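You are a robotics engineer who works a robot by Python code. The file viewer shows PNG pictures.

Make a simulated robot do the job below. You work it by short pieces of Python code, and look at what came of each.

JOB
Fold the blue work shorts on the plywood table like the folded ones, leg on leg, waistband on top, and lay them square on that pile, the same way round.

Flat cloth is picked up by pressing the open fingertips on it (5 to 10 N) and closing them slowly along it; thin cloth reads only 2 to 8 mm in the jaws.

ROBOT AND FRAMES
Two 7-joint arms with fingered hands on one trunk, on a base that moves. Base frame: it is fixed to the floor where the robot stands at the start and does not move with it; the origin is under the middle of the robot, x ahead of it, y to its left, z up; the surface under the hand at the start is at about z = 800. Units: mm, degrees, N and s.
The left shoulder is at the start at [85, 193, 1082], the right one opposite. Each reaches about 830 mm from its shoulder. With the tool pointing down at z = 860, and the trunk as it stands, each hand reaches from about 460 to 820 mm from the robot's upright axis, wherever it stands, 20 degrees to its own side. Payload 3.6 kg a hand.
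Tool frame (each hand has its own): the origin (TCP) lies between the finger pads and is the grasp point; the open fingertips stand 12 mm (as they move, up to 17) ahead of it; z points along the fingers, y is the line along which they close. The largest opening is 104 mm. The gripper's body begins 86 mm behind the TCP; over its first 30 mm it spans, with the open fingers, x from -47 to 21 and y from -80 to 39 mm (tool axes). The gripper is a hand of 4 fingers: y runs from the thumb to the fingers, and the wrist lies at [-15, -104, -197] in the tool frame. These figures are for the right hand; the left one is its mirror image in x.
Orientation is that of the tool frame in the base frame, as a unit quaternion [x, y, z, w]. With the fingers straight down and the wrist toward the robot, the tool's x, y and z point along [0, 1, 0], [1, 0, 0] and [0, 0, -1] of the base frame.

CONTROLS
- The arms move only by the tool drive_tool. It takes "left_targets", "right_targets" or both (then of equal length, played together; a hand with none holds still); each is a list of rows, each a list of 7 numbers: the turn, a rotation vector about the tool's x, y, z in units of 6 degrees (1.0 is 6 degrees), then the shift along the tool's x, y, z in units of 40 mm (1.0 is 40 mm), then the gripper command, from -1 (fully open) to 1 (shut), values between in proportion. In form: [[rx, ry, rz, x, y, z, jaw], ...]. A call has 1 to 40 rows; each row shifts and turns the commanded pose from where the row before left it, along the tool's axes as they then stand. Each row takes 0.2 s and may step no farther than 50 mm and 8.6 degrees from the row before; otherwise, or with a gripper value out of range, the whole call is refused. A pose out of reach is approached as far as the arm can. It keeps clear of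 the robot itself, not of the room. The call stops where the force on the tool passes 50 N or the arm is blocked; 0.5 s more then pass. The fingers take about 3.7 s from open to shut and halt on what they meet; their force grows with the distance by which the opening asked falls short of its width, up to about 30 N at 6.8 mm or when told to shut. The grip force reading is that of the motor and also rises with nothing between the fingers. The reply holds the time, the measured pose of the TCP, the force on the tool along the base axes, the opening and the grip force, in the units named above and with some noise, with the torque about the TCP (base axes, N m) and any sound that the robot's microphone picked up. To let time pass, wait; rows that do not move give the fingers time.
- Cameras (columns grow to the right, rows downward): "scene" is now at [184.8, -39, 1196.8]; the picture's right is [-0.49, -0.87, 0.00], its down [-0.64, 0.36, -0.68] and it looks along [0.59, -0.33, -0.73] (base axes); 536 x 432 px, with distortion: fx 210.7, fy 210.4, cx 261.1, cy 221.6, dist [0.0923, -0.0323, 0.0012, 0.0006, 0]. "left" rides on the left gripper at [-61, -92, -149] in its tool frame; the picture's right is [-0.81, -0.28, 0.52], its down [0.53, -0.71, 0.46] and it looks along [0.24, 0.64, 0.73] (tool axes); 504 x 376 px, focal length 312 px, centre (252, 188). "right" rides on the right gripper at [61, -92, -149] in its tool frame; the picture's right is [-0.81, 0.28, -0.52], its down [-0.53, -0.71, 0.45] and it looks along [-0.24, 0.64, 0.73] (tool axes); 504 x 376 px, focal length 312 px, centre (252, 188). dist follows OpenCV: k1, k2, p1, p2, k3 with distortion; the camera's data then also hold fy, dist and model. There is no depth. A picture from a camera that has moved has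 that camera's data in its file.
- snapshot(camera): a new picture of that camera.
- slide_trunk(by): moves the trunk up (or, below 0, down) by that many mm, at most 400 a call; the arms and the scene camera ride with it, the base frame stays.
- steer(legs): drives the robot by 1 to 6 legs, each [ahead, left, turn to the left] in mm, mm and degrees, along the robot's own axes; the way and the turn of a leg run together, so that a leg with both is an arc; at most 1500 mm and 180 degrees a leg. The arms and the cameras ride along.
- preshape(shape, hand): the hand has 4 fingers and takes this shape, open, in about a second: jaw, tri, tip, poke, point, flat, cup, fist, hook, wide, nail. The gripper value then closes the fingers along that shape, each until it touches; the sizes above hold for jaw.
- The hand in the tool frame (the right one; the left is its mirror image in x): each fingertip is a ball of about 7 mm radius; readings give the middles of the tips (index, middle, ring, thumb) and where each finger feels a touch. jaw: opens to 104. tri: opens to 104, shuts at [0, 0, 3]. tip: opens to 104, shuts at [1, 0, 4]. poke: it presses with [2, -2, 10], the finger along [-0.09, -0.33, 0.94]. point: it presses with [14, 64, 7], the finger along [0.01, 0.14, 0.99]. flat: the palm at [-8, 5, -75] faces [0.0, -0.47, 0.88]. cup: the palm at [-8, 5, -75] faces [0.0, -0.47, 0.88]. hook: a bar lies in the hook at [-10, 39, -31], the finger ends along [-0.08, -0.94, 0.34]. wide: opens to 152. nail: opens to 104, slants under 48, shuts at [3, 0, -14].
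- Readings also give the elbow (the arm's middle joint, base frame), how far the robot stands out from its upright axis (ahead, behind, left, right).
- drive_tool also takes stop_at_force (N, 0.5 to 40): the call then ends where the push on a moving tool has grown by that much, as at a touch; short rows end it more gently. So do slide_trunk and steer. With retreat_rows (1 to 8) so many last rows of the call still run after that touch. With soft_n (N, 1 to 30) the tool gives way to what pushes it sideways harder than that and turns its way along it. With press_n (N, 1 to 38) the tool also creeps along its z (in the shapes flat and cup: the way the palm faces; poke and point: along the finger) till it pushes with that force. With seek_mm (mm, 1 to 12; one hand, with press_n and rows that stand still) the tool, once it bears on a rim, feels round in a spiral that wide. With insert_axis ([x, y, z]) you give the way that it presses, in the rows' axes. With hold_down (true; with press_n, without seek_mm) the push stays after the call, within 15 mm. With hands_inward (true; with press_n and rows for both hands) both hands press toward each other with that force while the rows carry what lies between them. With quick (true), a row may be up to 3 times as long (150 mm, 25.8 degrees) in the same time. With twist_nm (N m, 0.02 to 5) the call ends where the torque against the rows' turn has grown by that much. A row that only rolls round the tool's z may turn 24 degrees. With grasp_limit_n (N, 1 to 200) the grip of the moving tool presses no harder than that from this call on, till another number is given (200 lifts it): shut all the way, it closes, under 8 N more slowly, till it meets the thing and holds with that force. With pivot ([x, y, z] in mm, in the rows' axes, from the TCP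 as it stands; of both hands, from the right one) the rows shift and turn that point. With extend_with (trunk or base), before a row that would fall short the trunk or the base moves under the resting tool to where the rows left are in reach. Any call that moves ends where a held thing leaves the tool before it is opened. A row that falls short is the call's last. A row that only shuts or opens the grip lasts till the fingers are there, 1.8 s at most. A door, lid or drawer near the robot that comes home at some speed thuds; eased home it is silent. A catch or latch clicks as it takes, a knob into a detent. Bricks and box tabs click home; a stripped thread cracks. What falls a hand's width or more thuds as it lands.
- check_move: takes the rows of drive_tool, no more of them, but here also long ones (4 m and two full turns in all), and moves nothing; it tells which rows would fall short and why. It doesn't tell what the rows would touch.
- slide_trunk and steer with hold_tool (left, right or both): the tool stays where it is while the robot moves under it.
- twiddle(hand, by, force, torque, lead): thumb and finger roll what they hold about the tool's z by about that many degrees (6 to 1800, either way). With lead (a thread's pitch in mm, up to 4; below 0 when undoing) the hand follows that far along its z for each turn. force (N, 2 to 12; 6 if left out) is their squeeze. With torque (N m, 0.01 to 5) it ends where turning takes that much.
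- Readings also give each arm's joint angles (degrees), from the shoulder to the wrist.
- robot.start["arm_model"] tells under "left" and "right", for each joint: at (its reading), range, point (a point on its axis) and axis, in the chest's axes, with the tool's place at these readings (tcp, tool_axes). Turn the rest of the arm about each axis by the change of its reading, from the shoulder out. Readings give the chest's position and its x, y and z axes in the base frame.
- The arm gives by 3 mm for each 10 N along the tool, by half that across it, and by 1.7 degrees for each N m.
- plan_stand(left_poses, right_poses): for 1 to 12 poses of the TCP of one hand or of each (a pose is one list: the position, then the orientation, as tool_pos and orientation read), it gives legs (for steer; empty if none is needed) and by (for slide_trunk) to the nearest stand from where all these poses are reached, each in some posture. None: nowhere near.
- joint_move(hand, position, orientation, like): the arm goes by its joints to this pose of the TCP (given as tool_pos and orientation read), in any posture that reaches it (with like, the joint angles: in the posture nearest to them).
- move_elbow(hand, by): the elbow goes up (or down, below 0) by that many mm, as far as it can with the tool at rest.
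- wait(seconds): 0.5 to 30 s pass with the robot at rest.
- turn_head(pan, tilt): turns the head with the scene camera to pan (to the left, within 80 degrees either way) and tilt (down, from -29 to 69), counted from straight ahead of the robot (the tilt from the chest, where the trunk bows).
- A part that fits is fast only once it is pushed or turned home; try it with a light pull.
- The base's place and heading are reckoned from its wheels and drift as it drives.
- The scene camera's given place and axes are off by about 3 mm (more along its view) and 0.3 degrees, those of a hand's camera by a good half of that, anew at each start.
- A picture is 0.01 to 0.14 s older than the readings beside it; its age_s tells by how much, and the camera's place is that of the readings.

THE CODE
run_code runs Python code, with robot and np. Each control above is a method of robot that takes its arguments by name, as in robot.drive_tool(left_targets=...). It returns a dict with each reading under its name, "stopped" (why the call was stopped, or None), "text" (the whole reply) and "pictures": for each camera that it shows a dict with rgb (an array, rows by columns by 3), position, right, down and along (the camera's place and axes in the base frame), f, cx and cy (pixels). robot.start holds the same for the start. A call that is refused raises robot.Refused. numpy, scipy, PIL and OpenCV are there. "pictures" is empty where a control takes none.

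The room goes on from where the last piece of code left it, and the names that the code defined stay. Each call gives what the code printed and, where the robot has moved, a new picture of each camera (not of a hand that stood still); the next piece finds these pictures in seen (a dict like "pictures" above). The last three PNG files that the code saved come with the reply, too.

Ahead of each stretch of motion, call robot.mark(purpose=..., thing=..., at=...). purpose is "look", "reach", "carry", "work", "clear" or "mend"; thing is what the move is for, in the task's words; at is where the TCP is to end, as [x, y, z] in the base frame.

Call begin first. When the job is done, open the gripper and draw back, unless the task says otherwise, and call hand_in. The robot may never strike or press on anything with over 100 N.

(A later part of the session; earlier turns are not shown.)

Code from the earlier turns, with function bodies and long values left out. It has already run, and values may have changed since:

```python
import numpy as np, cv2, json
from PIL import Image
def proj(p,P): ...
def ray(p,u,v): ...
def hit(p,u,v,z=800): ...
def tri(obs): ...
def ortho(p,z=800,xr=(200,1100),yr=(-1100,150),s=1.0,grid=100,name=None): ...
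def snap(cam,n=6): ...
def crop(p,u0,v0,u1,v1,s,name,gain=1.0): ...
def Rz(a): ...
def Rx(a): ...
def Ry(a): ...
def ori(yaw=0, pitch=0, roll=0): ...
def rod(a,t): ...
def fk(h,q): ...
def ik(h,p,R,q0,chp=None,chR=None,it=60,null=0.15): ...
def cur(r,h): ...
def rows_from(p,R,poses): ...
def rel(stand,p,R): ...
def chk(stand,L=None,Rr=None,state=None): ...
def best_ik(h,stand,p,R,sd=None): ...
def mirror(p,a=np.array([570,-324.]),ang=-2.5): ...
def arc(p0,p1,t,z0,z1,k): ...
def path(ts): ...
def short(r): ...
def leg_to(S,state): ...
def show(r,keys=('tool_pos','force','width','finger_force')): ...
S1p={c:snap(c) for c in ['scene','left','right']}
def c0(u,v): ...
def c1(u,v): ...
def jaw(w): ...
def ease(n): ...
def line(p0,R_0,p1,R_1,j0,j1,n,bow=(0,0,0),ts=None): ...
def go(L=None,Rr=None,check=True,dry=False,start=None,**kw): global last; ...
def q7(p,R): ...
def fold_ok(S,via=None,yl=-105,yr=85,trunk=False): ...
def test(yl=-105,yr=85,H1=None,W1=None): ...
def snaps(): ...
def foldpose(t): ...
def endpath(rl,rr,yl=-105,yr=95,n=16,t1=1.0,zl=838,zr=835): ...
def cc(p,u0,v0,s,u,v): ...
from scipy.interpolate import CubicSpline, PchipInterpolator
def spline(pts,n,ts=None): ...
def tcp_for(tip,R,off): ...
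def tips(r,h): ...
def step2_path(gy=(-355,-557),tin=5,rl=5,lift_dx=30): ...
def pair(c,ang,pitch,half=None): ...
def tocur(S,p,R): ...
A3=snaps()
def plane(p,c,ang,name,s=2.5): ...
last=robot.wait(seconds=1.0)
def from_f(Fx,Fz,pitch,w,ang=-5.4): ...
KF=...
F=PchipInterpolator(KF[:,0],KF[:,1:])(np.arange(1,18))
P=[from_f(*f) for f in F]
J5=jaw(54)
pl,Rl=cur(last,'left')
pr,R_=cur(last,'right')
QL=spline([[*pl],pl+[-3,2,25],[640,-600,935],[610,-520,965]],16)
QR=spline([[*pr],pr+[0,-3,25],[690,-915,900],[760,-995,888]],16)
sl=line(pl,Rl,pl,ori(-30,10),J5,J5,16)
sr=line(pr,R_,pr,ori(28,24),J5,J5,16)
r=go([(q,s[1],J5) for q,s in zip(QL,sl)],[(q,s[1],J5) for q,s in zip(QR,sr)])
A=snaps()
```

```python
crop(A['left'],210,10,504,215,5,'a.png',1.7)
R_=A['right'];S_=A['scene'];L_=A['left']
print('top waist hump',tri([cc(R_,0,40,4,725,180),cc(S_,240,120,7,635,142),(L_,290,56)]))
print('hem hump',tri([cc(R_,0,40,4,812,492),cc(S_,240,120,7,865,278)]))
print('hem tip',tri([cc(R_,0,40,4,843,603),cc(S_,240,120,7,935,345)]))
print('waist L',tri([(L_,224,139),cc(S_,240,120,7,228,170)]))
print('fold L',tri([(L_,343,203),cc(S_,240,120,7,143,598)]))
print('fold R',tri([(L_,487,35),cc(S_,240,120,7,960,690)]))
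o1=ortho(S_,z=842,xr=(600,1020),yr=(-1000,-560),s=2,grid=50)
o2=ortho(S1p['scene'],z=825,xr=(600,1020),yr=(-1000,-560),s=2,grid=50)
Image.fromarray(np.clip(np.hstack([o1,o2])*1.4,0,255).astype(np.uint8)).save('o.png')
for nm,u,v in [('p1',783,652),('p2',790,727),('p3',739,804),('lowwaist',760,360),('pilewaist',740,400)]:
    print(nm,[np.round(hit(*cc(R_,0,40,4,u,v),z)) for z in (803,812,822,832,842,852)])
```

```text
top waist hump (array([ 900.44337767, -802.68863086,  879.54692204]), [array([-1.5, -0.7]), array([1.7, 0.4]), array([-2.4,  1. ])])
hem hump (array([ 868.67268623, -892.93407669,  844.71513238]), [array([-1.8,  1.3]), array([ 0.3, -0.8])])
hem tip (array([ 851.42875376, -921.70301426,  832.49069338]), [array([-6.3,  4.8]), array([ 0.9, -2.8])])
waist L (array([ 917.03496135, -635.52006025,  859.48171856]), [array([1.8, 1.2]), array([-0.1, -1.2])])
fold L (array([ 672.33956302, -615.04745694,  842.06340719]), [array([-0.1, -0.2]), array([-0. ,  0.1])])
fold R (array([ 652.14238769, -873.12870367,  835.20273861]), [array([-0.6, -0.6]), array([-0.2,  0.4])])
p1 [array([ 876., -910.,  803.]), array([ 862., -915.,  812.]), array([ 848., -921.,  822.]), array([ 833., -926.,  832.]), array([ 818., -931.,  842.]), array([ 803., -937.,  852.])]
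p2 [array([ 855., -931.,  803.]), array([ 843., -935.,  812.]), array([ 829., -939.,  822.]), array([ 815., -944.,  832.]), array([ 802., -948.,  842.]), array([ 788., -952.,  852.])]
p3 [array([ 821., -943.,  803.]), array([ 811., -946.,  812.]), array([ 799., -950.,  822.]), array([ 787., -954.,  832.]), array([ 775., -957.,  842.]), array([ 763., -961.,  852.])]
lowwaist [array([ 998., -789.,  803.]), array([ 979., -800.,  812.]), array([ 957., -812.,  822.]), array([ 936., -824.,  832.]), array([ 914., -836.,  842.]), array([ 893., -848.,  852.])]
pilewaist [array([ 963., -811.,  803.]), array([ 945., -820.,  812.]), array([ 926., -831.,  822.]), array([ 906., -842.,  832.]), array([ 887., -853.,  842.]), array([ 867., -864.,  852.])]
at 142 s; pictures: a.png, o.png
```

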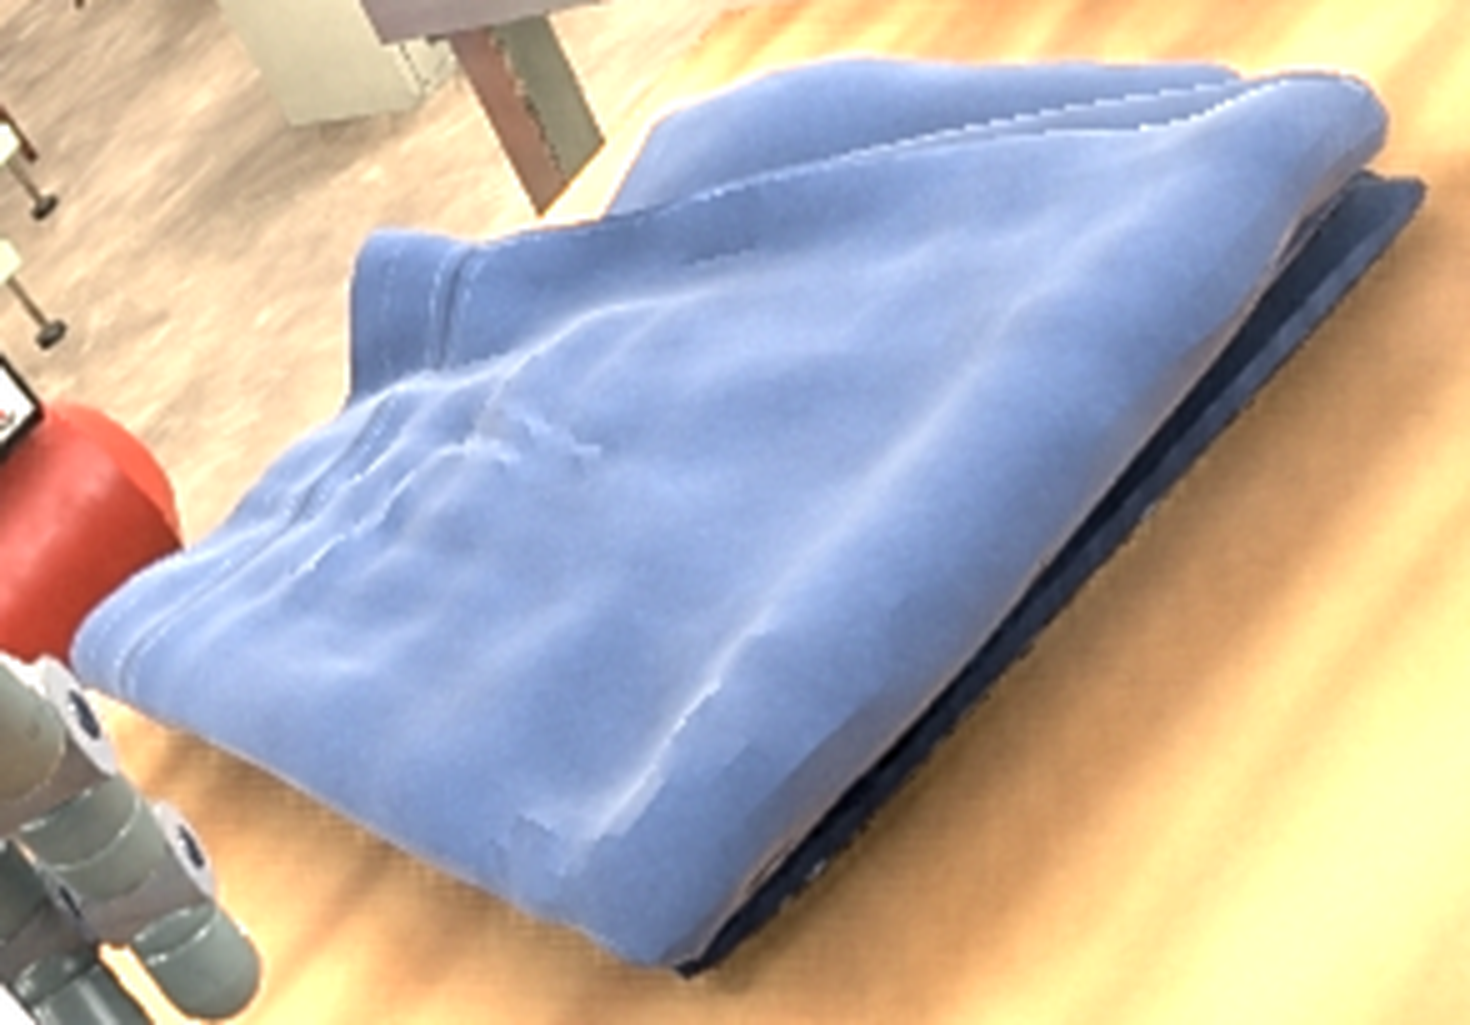

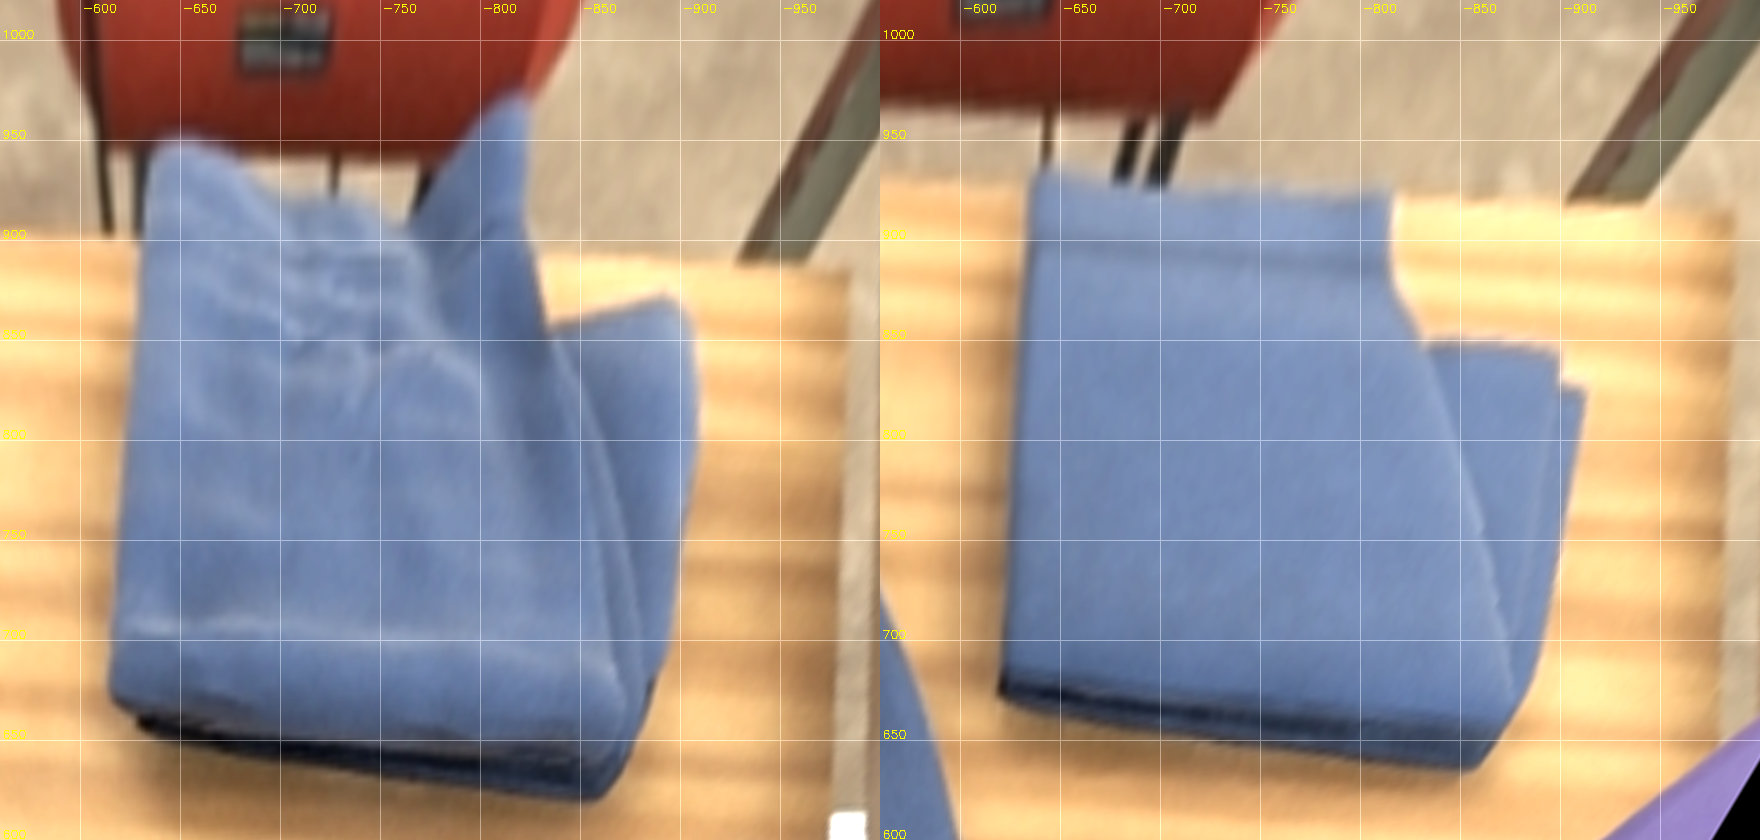

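```python
robot.mark(purpose='work',thing='smooth down the waistband corner of the laid shorts',at=[874,-800,850])
J3=jaw(24)
pr,R_=cur(last,'right')
Q=spline([[*pr],[800,-930,915],[850,-830,922],[873,-762,895],[877,-748,866]],18)
sr=line(pr,R_,pr,ori(0,0),J5,J3,18)
Ra=[(q,s[1],s[2]) for q,s in zip(Q,sr)]
Q2=spline([[877,-748,866],[877,-760,857],[876,-778,854],[875,-794,853]],8)
Ra+=[(q,ori(0,0),J3) for q in Q2]
r=go(None,Ra)
if r:
    last=robot.drive_tool(right_targets=[[0,0,0,0,0,0,J3]]*8,press_n=4);show(last)
    A=snaps();crop(A['right'],100,100,400,376,4,'a.png',1.6);crop(A['left'],210,10,504,215,5,'b.png',1.7)
```

```text
t 147.4 stopped None base [133.1, -638.8, -4.5]
  left ('tool_pos', [610.3, -519.4, 964.9]) ('force', [-0.5, 0.3, 0.3]) ('width', 52.9) ('finger_force', 0.1)
  right ('tool_pos', [875.6, -794.3, 853.7]) ('force', [0.0, 0.4, 0.0]) ('width', 24.2) ('finger_force', 0.1)
t 149.5 stopped None base [133.1, -638.8, -4.5]
  left ('tool_pos', [610.1, -519.4, 965.0]) ('force', [-0.6, 0.4, 0.4]) ('width', 52.9) ('finger_force', 0.2)
  right ('tool_pos', [875.3, -794.4, 846.9]) ('force', [0.0, 0.6, 2.0]) ('width', 22.2) ('finger_force', 0.1)
at 149 s; pictures: scene, right, a.png, b.png
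```

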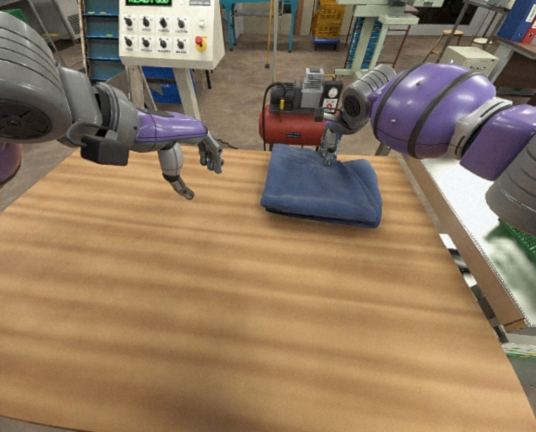

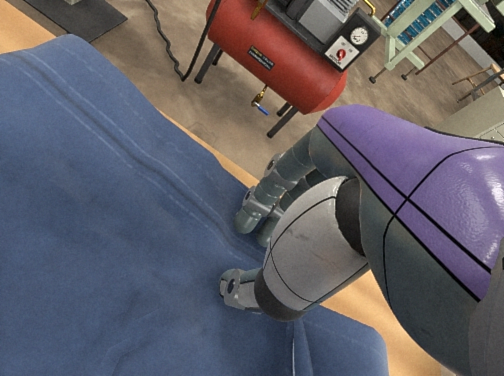

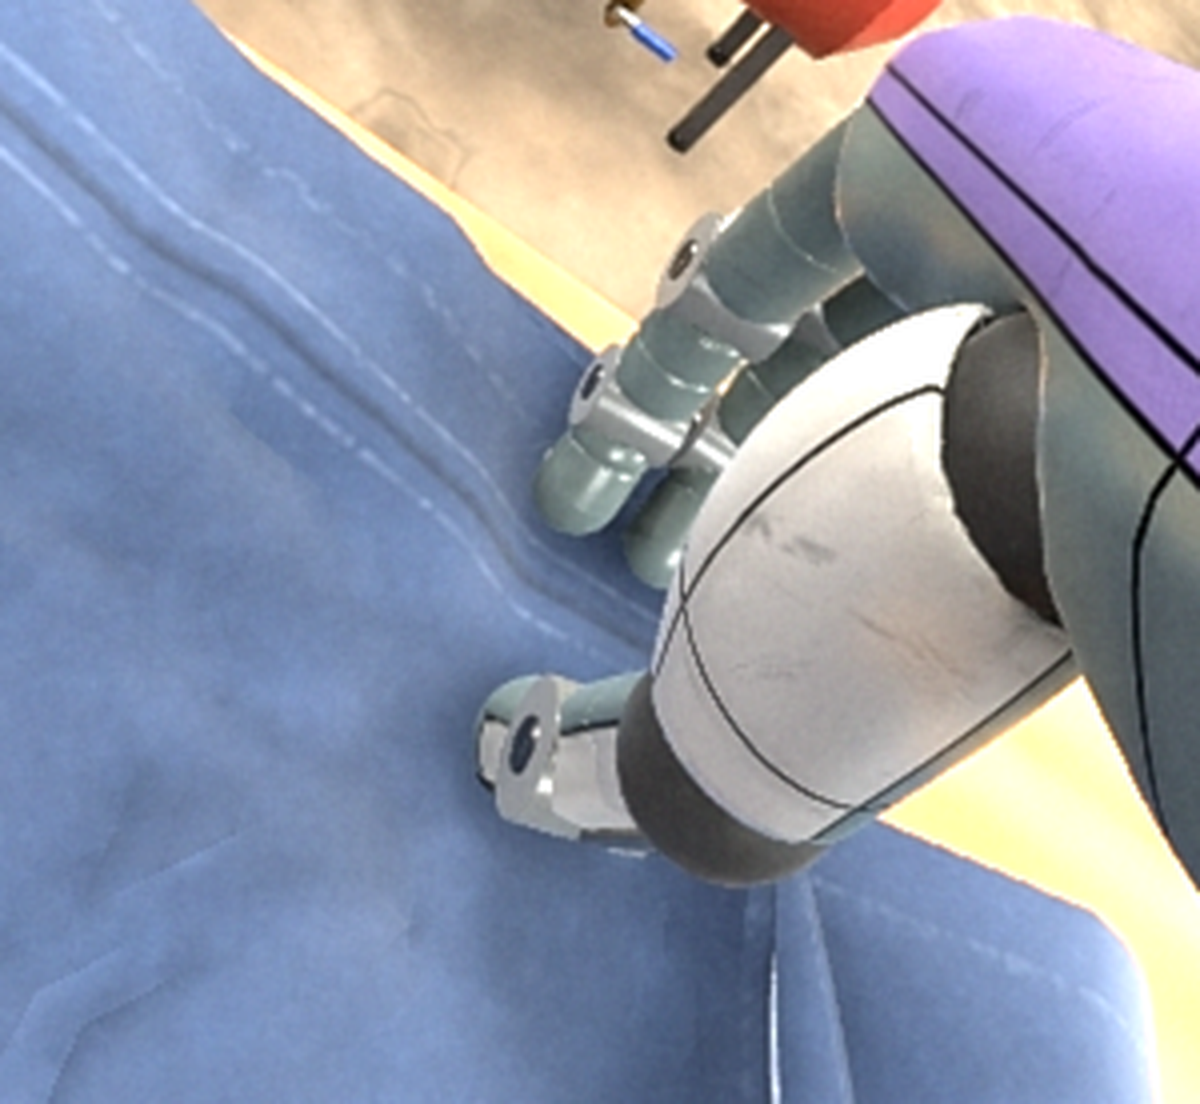

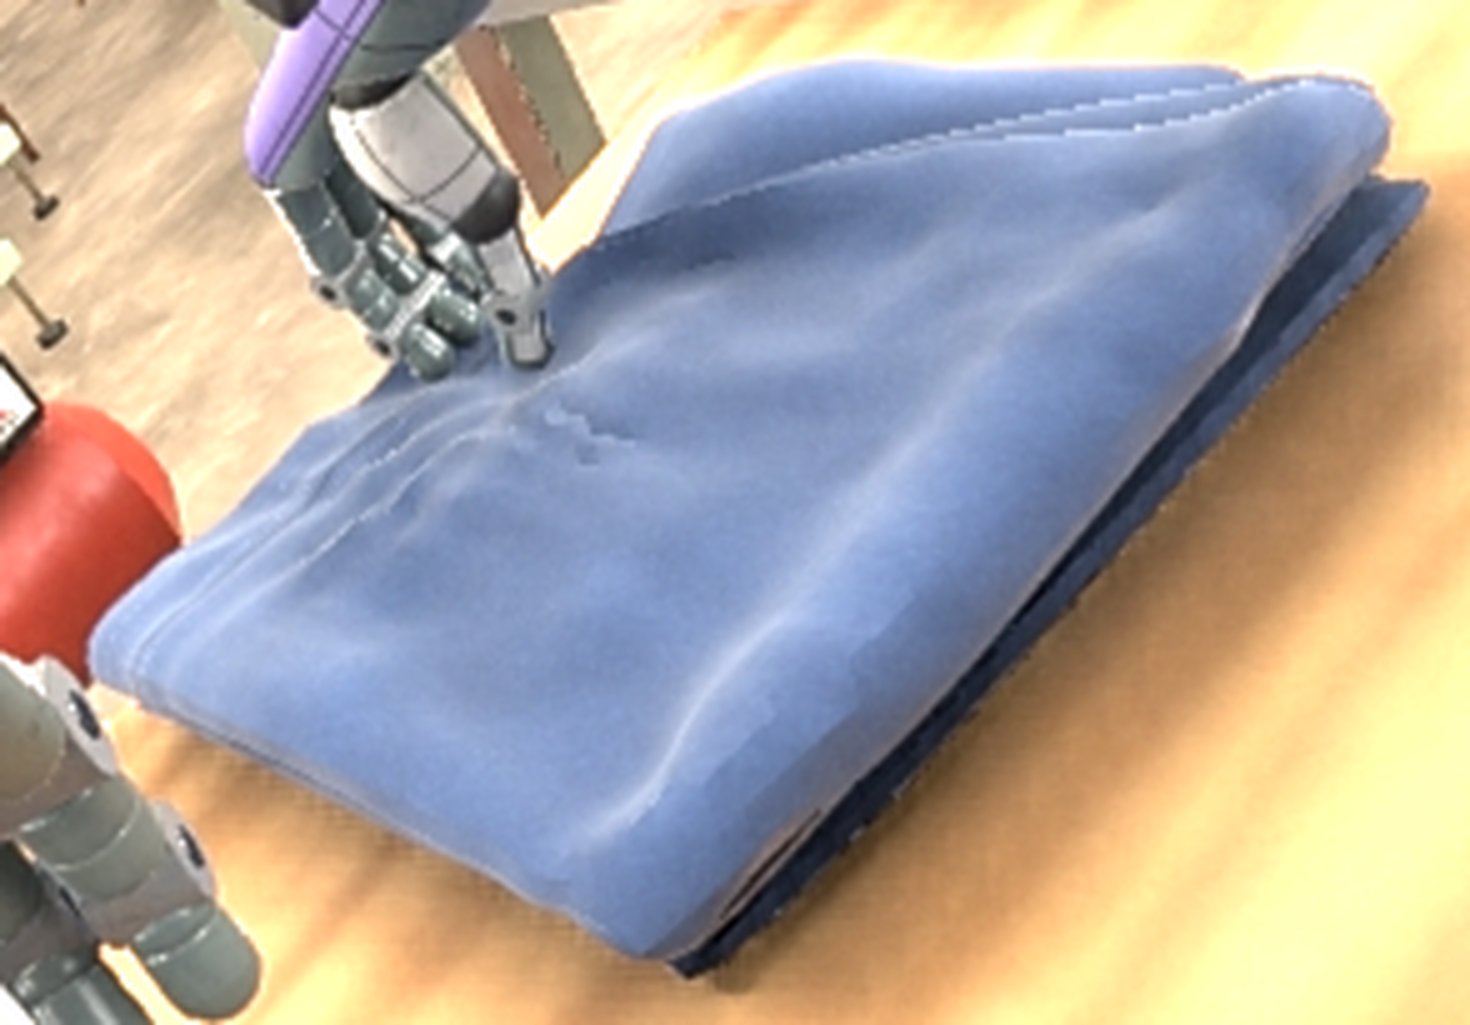

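```python
robot.mark(purpose='clear',thing='draw back from the pile',at=[640,-930,985])
pr,R_=cur(last,'right');pl,Rl=cur(last,'left')
Q=spline([[*pr],pr+[-1,-1,30],[840,-815,925],[740,-880,972],[640,-930,985]],20)
sr=line(pr,R_,pr,ori(12,12),J3,-1,20)
Ra=[(q,s[1],(J3 if i<3 else max(-1,J3-(i-2)*0.12))) for i,(q,s) in enumerate(zip(Q,sr))]
La=[(pl,Rl,max(-1,J5-0.1*(i+1))) for i in range(20)]
r=go(La,Ra)
A=snaps();crop(A['left'],210,10,504,215,5,'a.png',1.7);crop(A['scene'],240,120,420,250,7,'b.png',1.7)
o1=ortho(A['scene'],z=842,xr=(600,1020),yr=(-1000,-560),s=2,grid=50);o2=ortho(A['right'],z=842,xr=(600,1020),yr=(-1000,-560),s=2,grid=50)
Image.fromarray(np.clip(np.hstack([o1,o2])*1.4,0,255).astype(np.uint8)).save('o.png')
```

```text
t 153.9 stopped None base [133.1, -638.8, -4.5]
  left ('tool_pos', [610.3, -519.5, 964.9]) ('force', [-0.7, 0.3, 0.2]) ('width', 99.2) ('finger_force', 0.1)
  right ('tool_pos', [641.1, -931.4, 983.1]) ('force', [0.0, 0.5, -0.2]) ('width', 97.1) ('finger_force', 0.1)
at 156 s; pictures: scene, right, left, a.png, b.png, o.png
```

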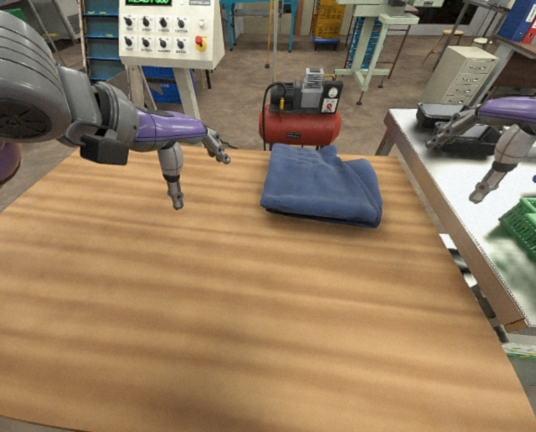

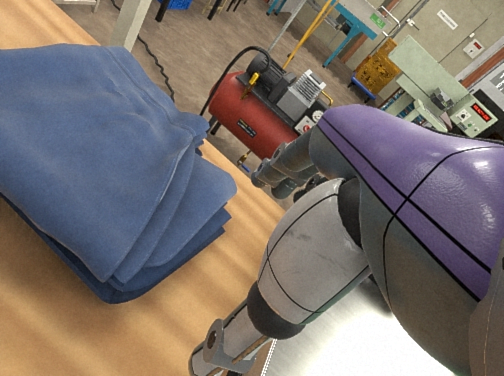

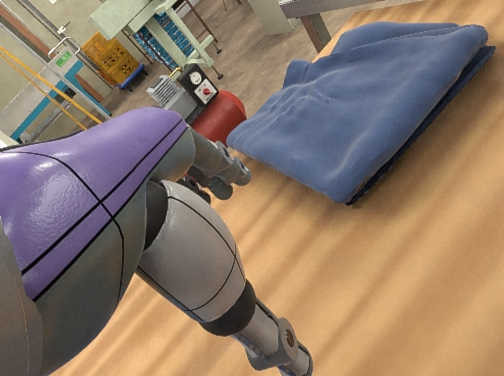

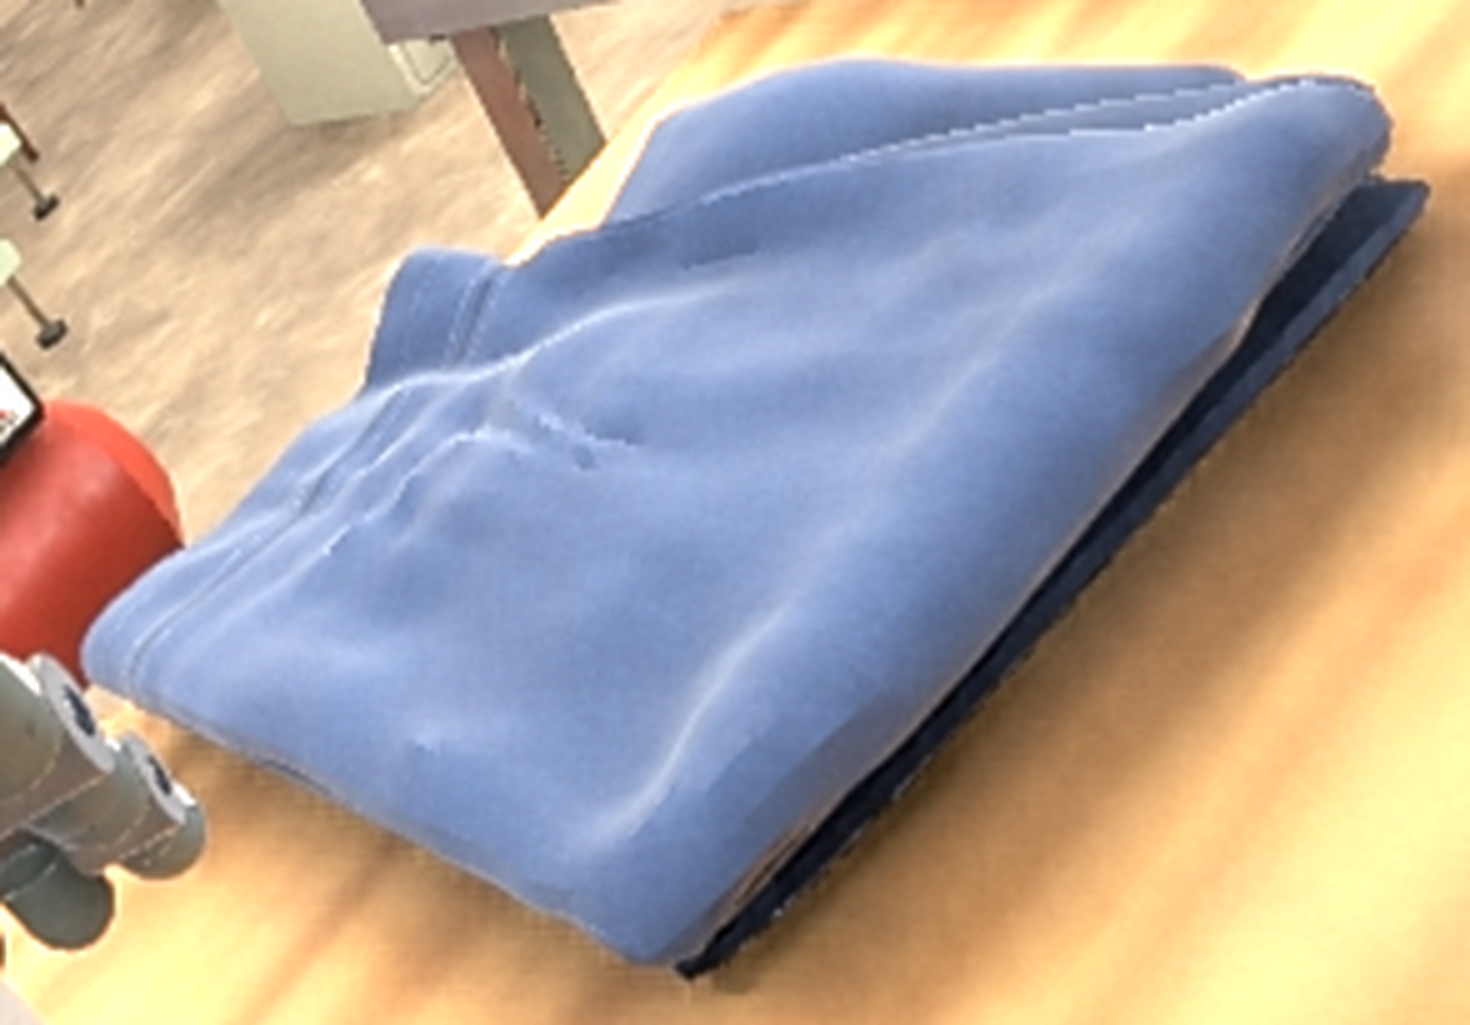

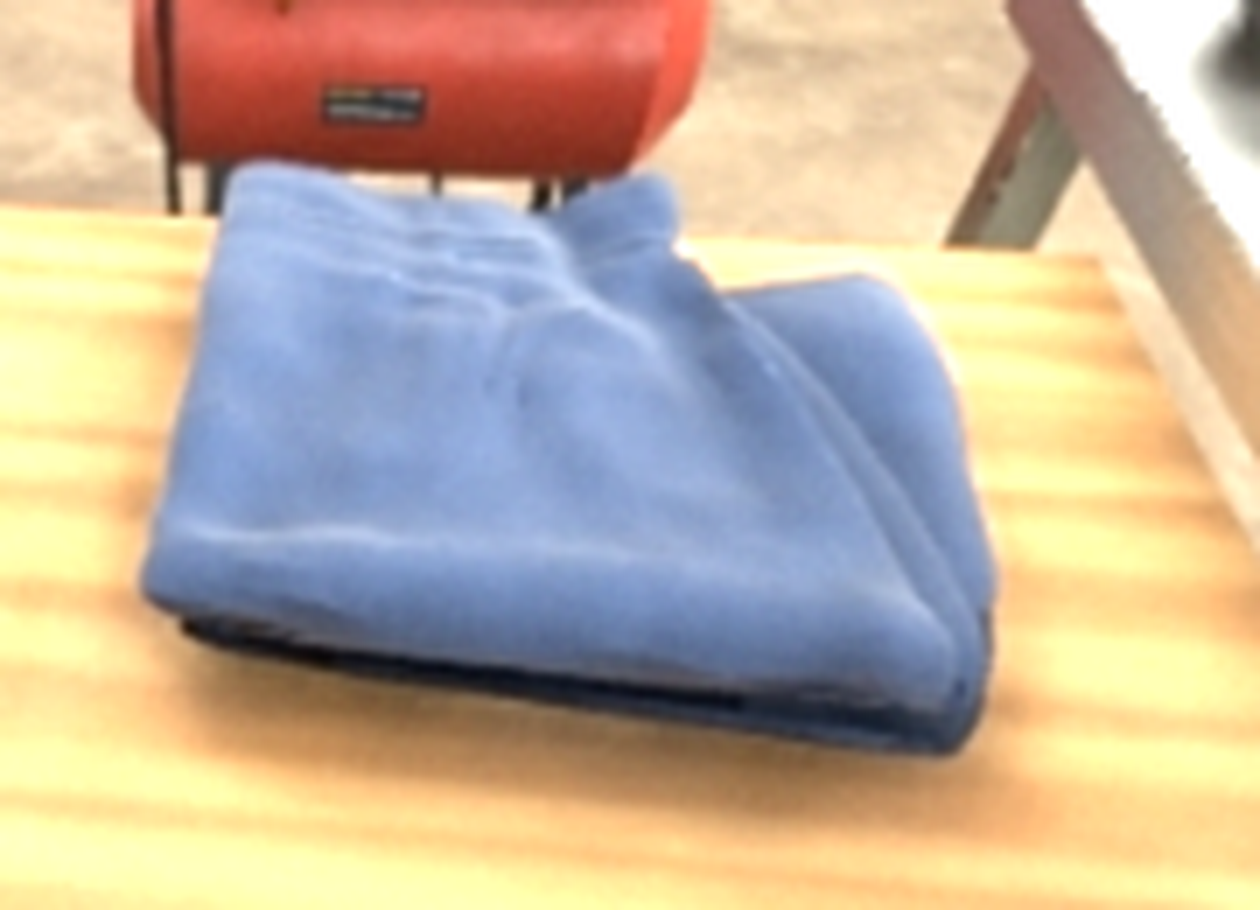

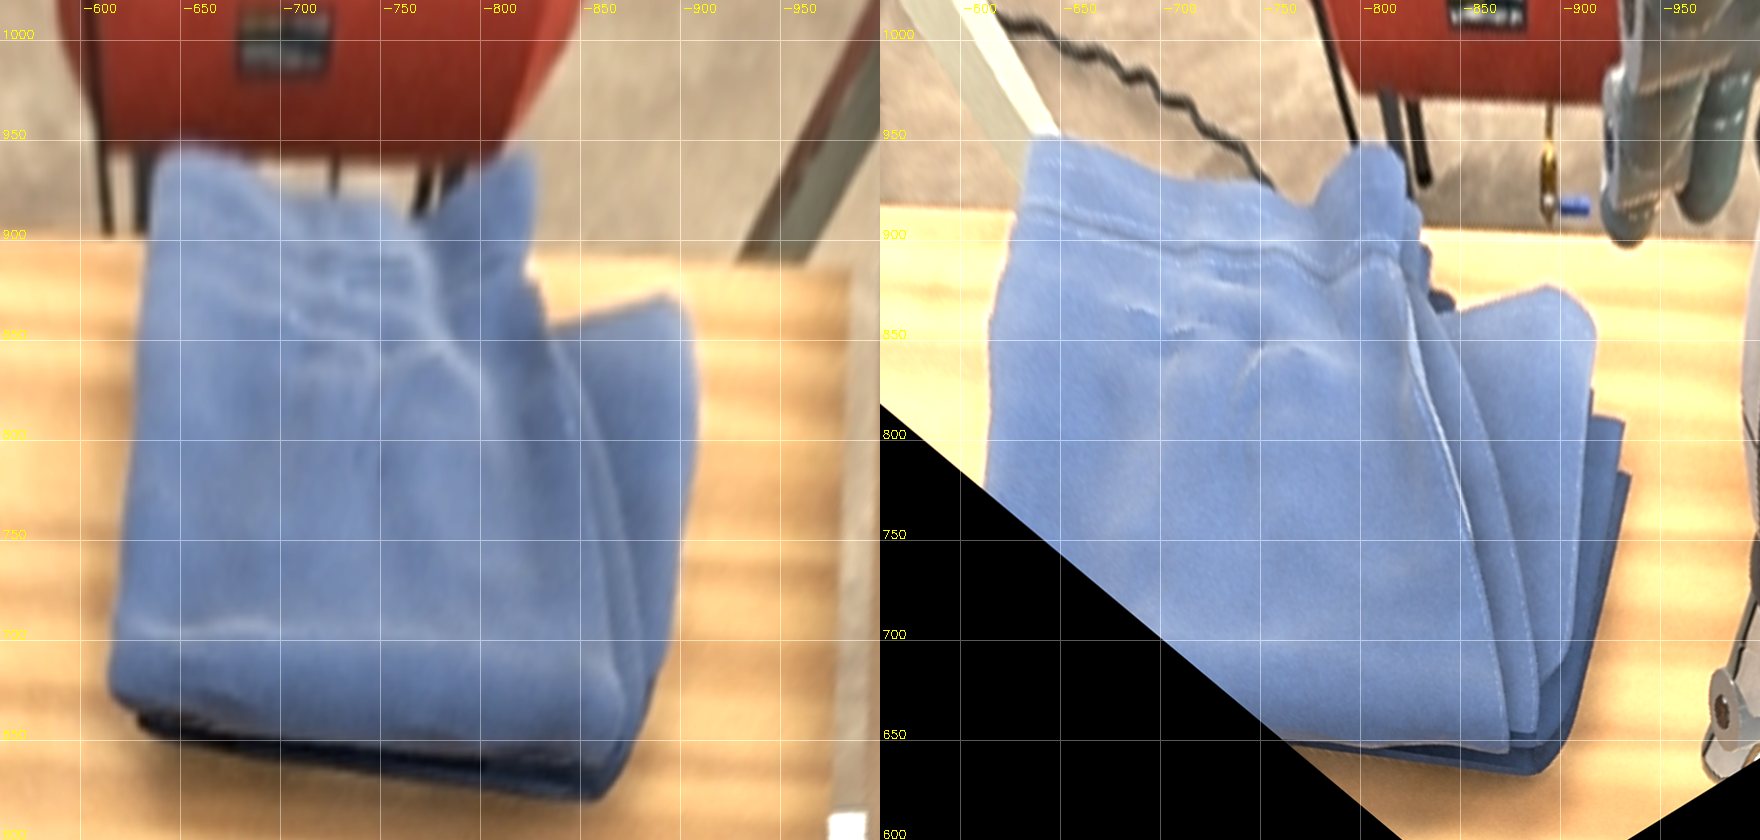

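```python
B=snap('scene',4)
print('change between looks',np.abs(B['rgb'][135:235,255:390].astype(float)-A['scene']['rgb'][135:235,255:390]).mean())
o=[ortho(p,z=803,xr=(620,780),yr=(-950,-580),s=3,grid=50) for p in (A3['scene'],B)]
Image.fromarray(np.clip(np.vstack(o)*1.4,0,255).astype(np.uint8)).save('o.png')
print('waist corner',tri([cc(A['left'],210,10,5,420,250),cc(A['scene'],240,120,7,650,172)]))
```

```text
change between looks 1.0066666666666666
waist corner (array([ 893.05899159, -804.72457539,  872.09132108]), [array([0.2, 0.2]), array([ 0. , -0.2])])
at 158 s; pictures: o.png
```

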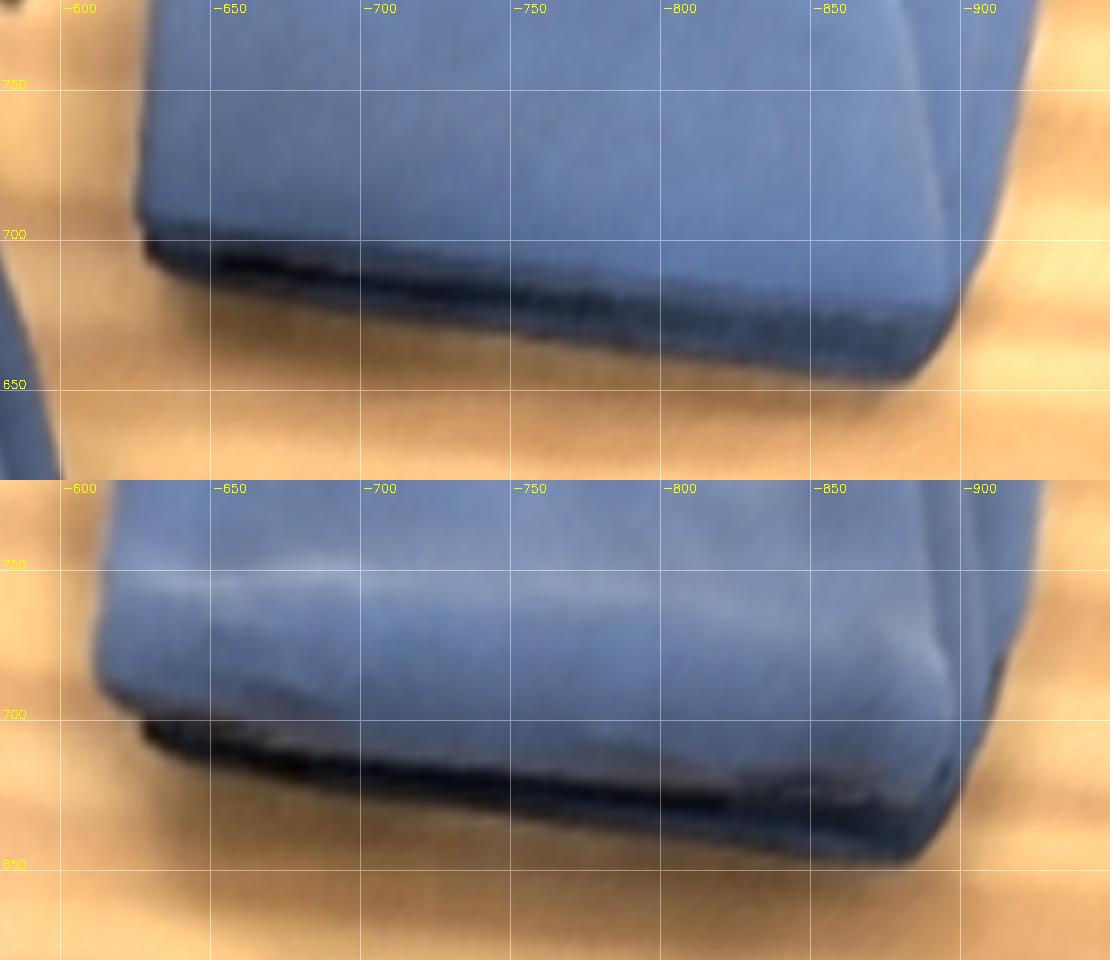

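Request:
hand_in()

```text
Handed in.
```

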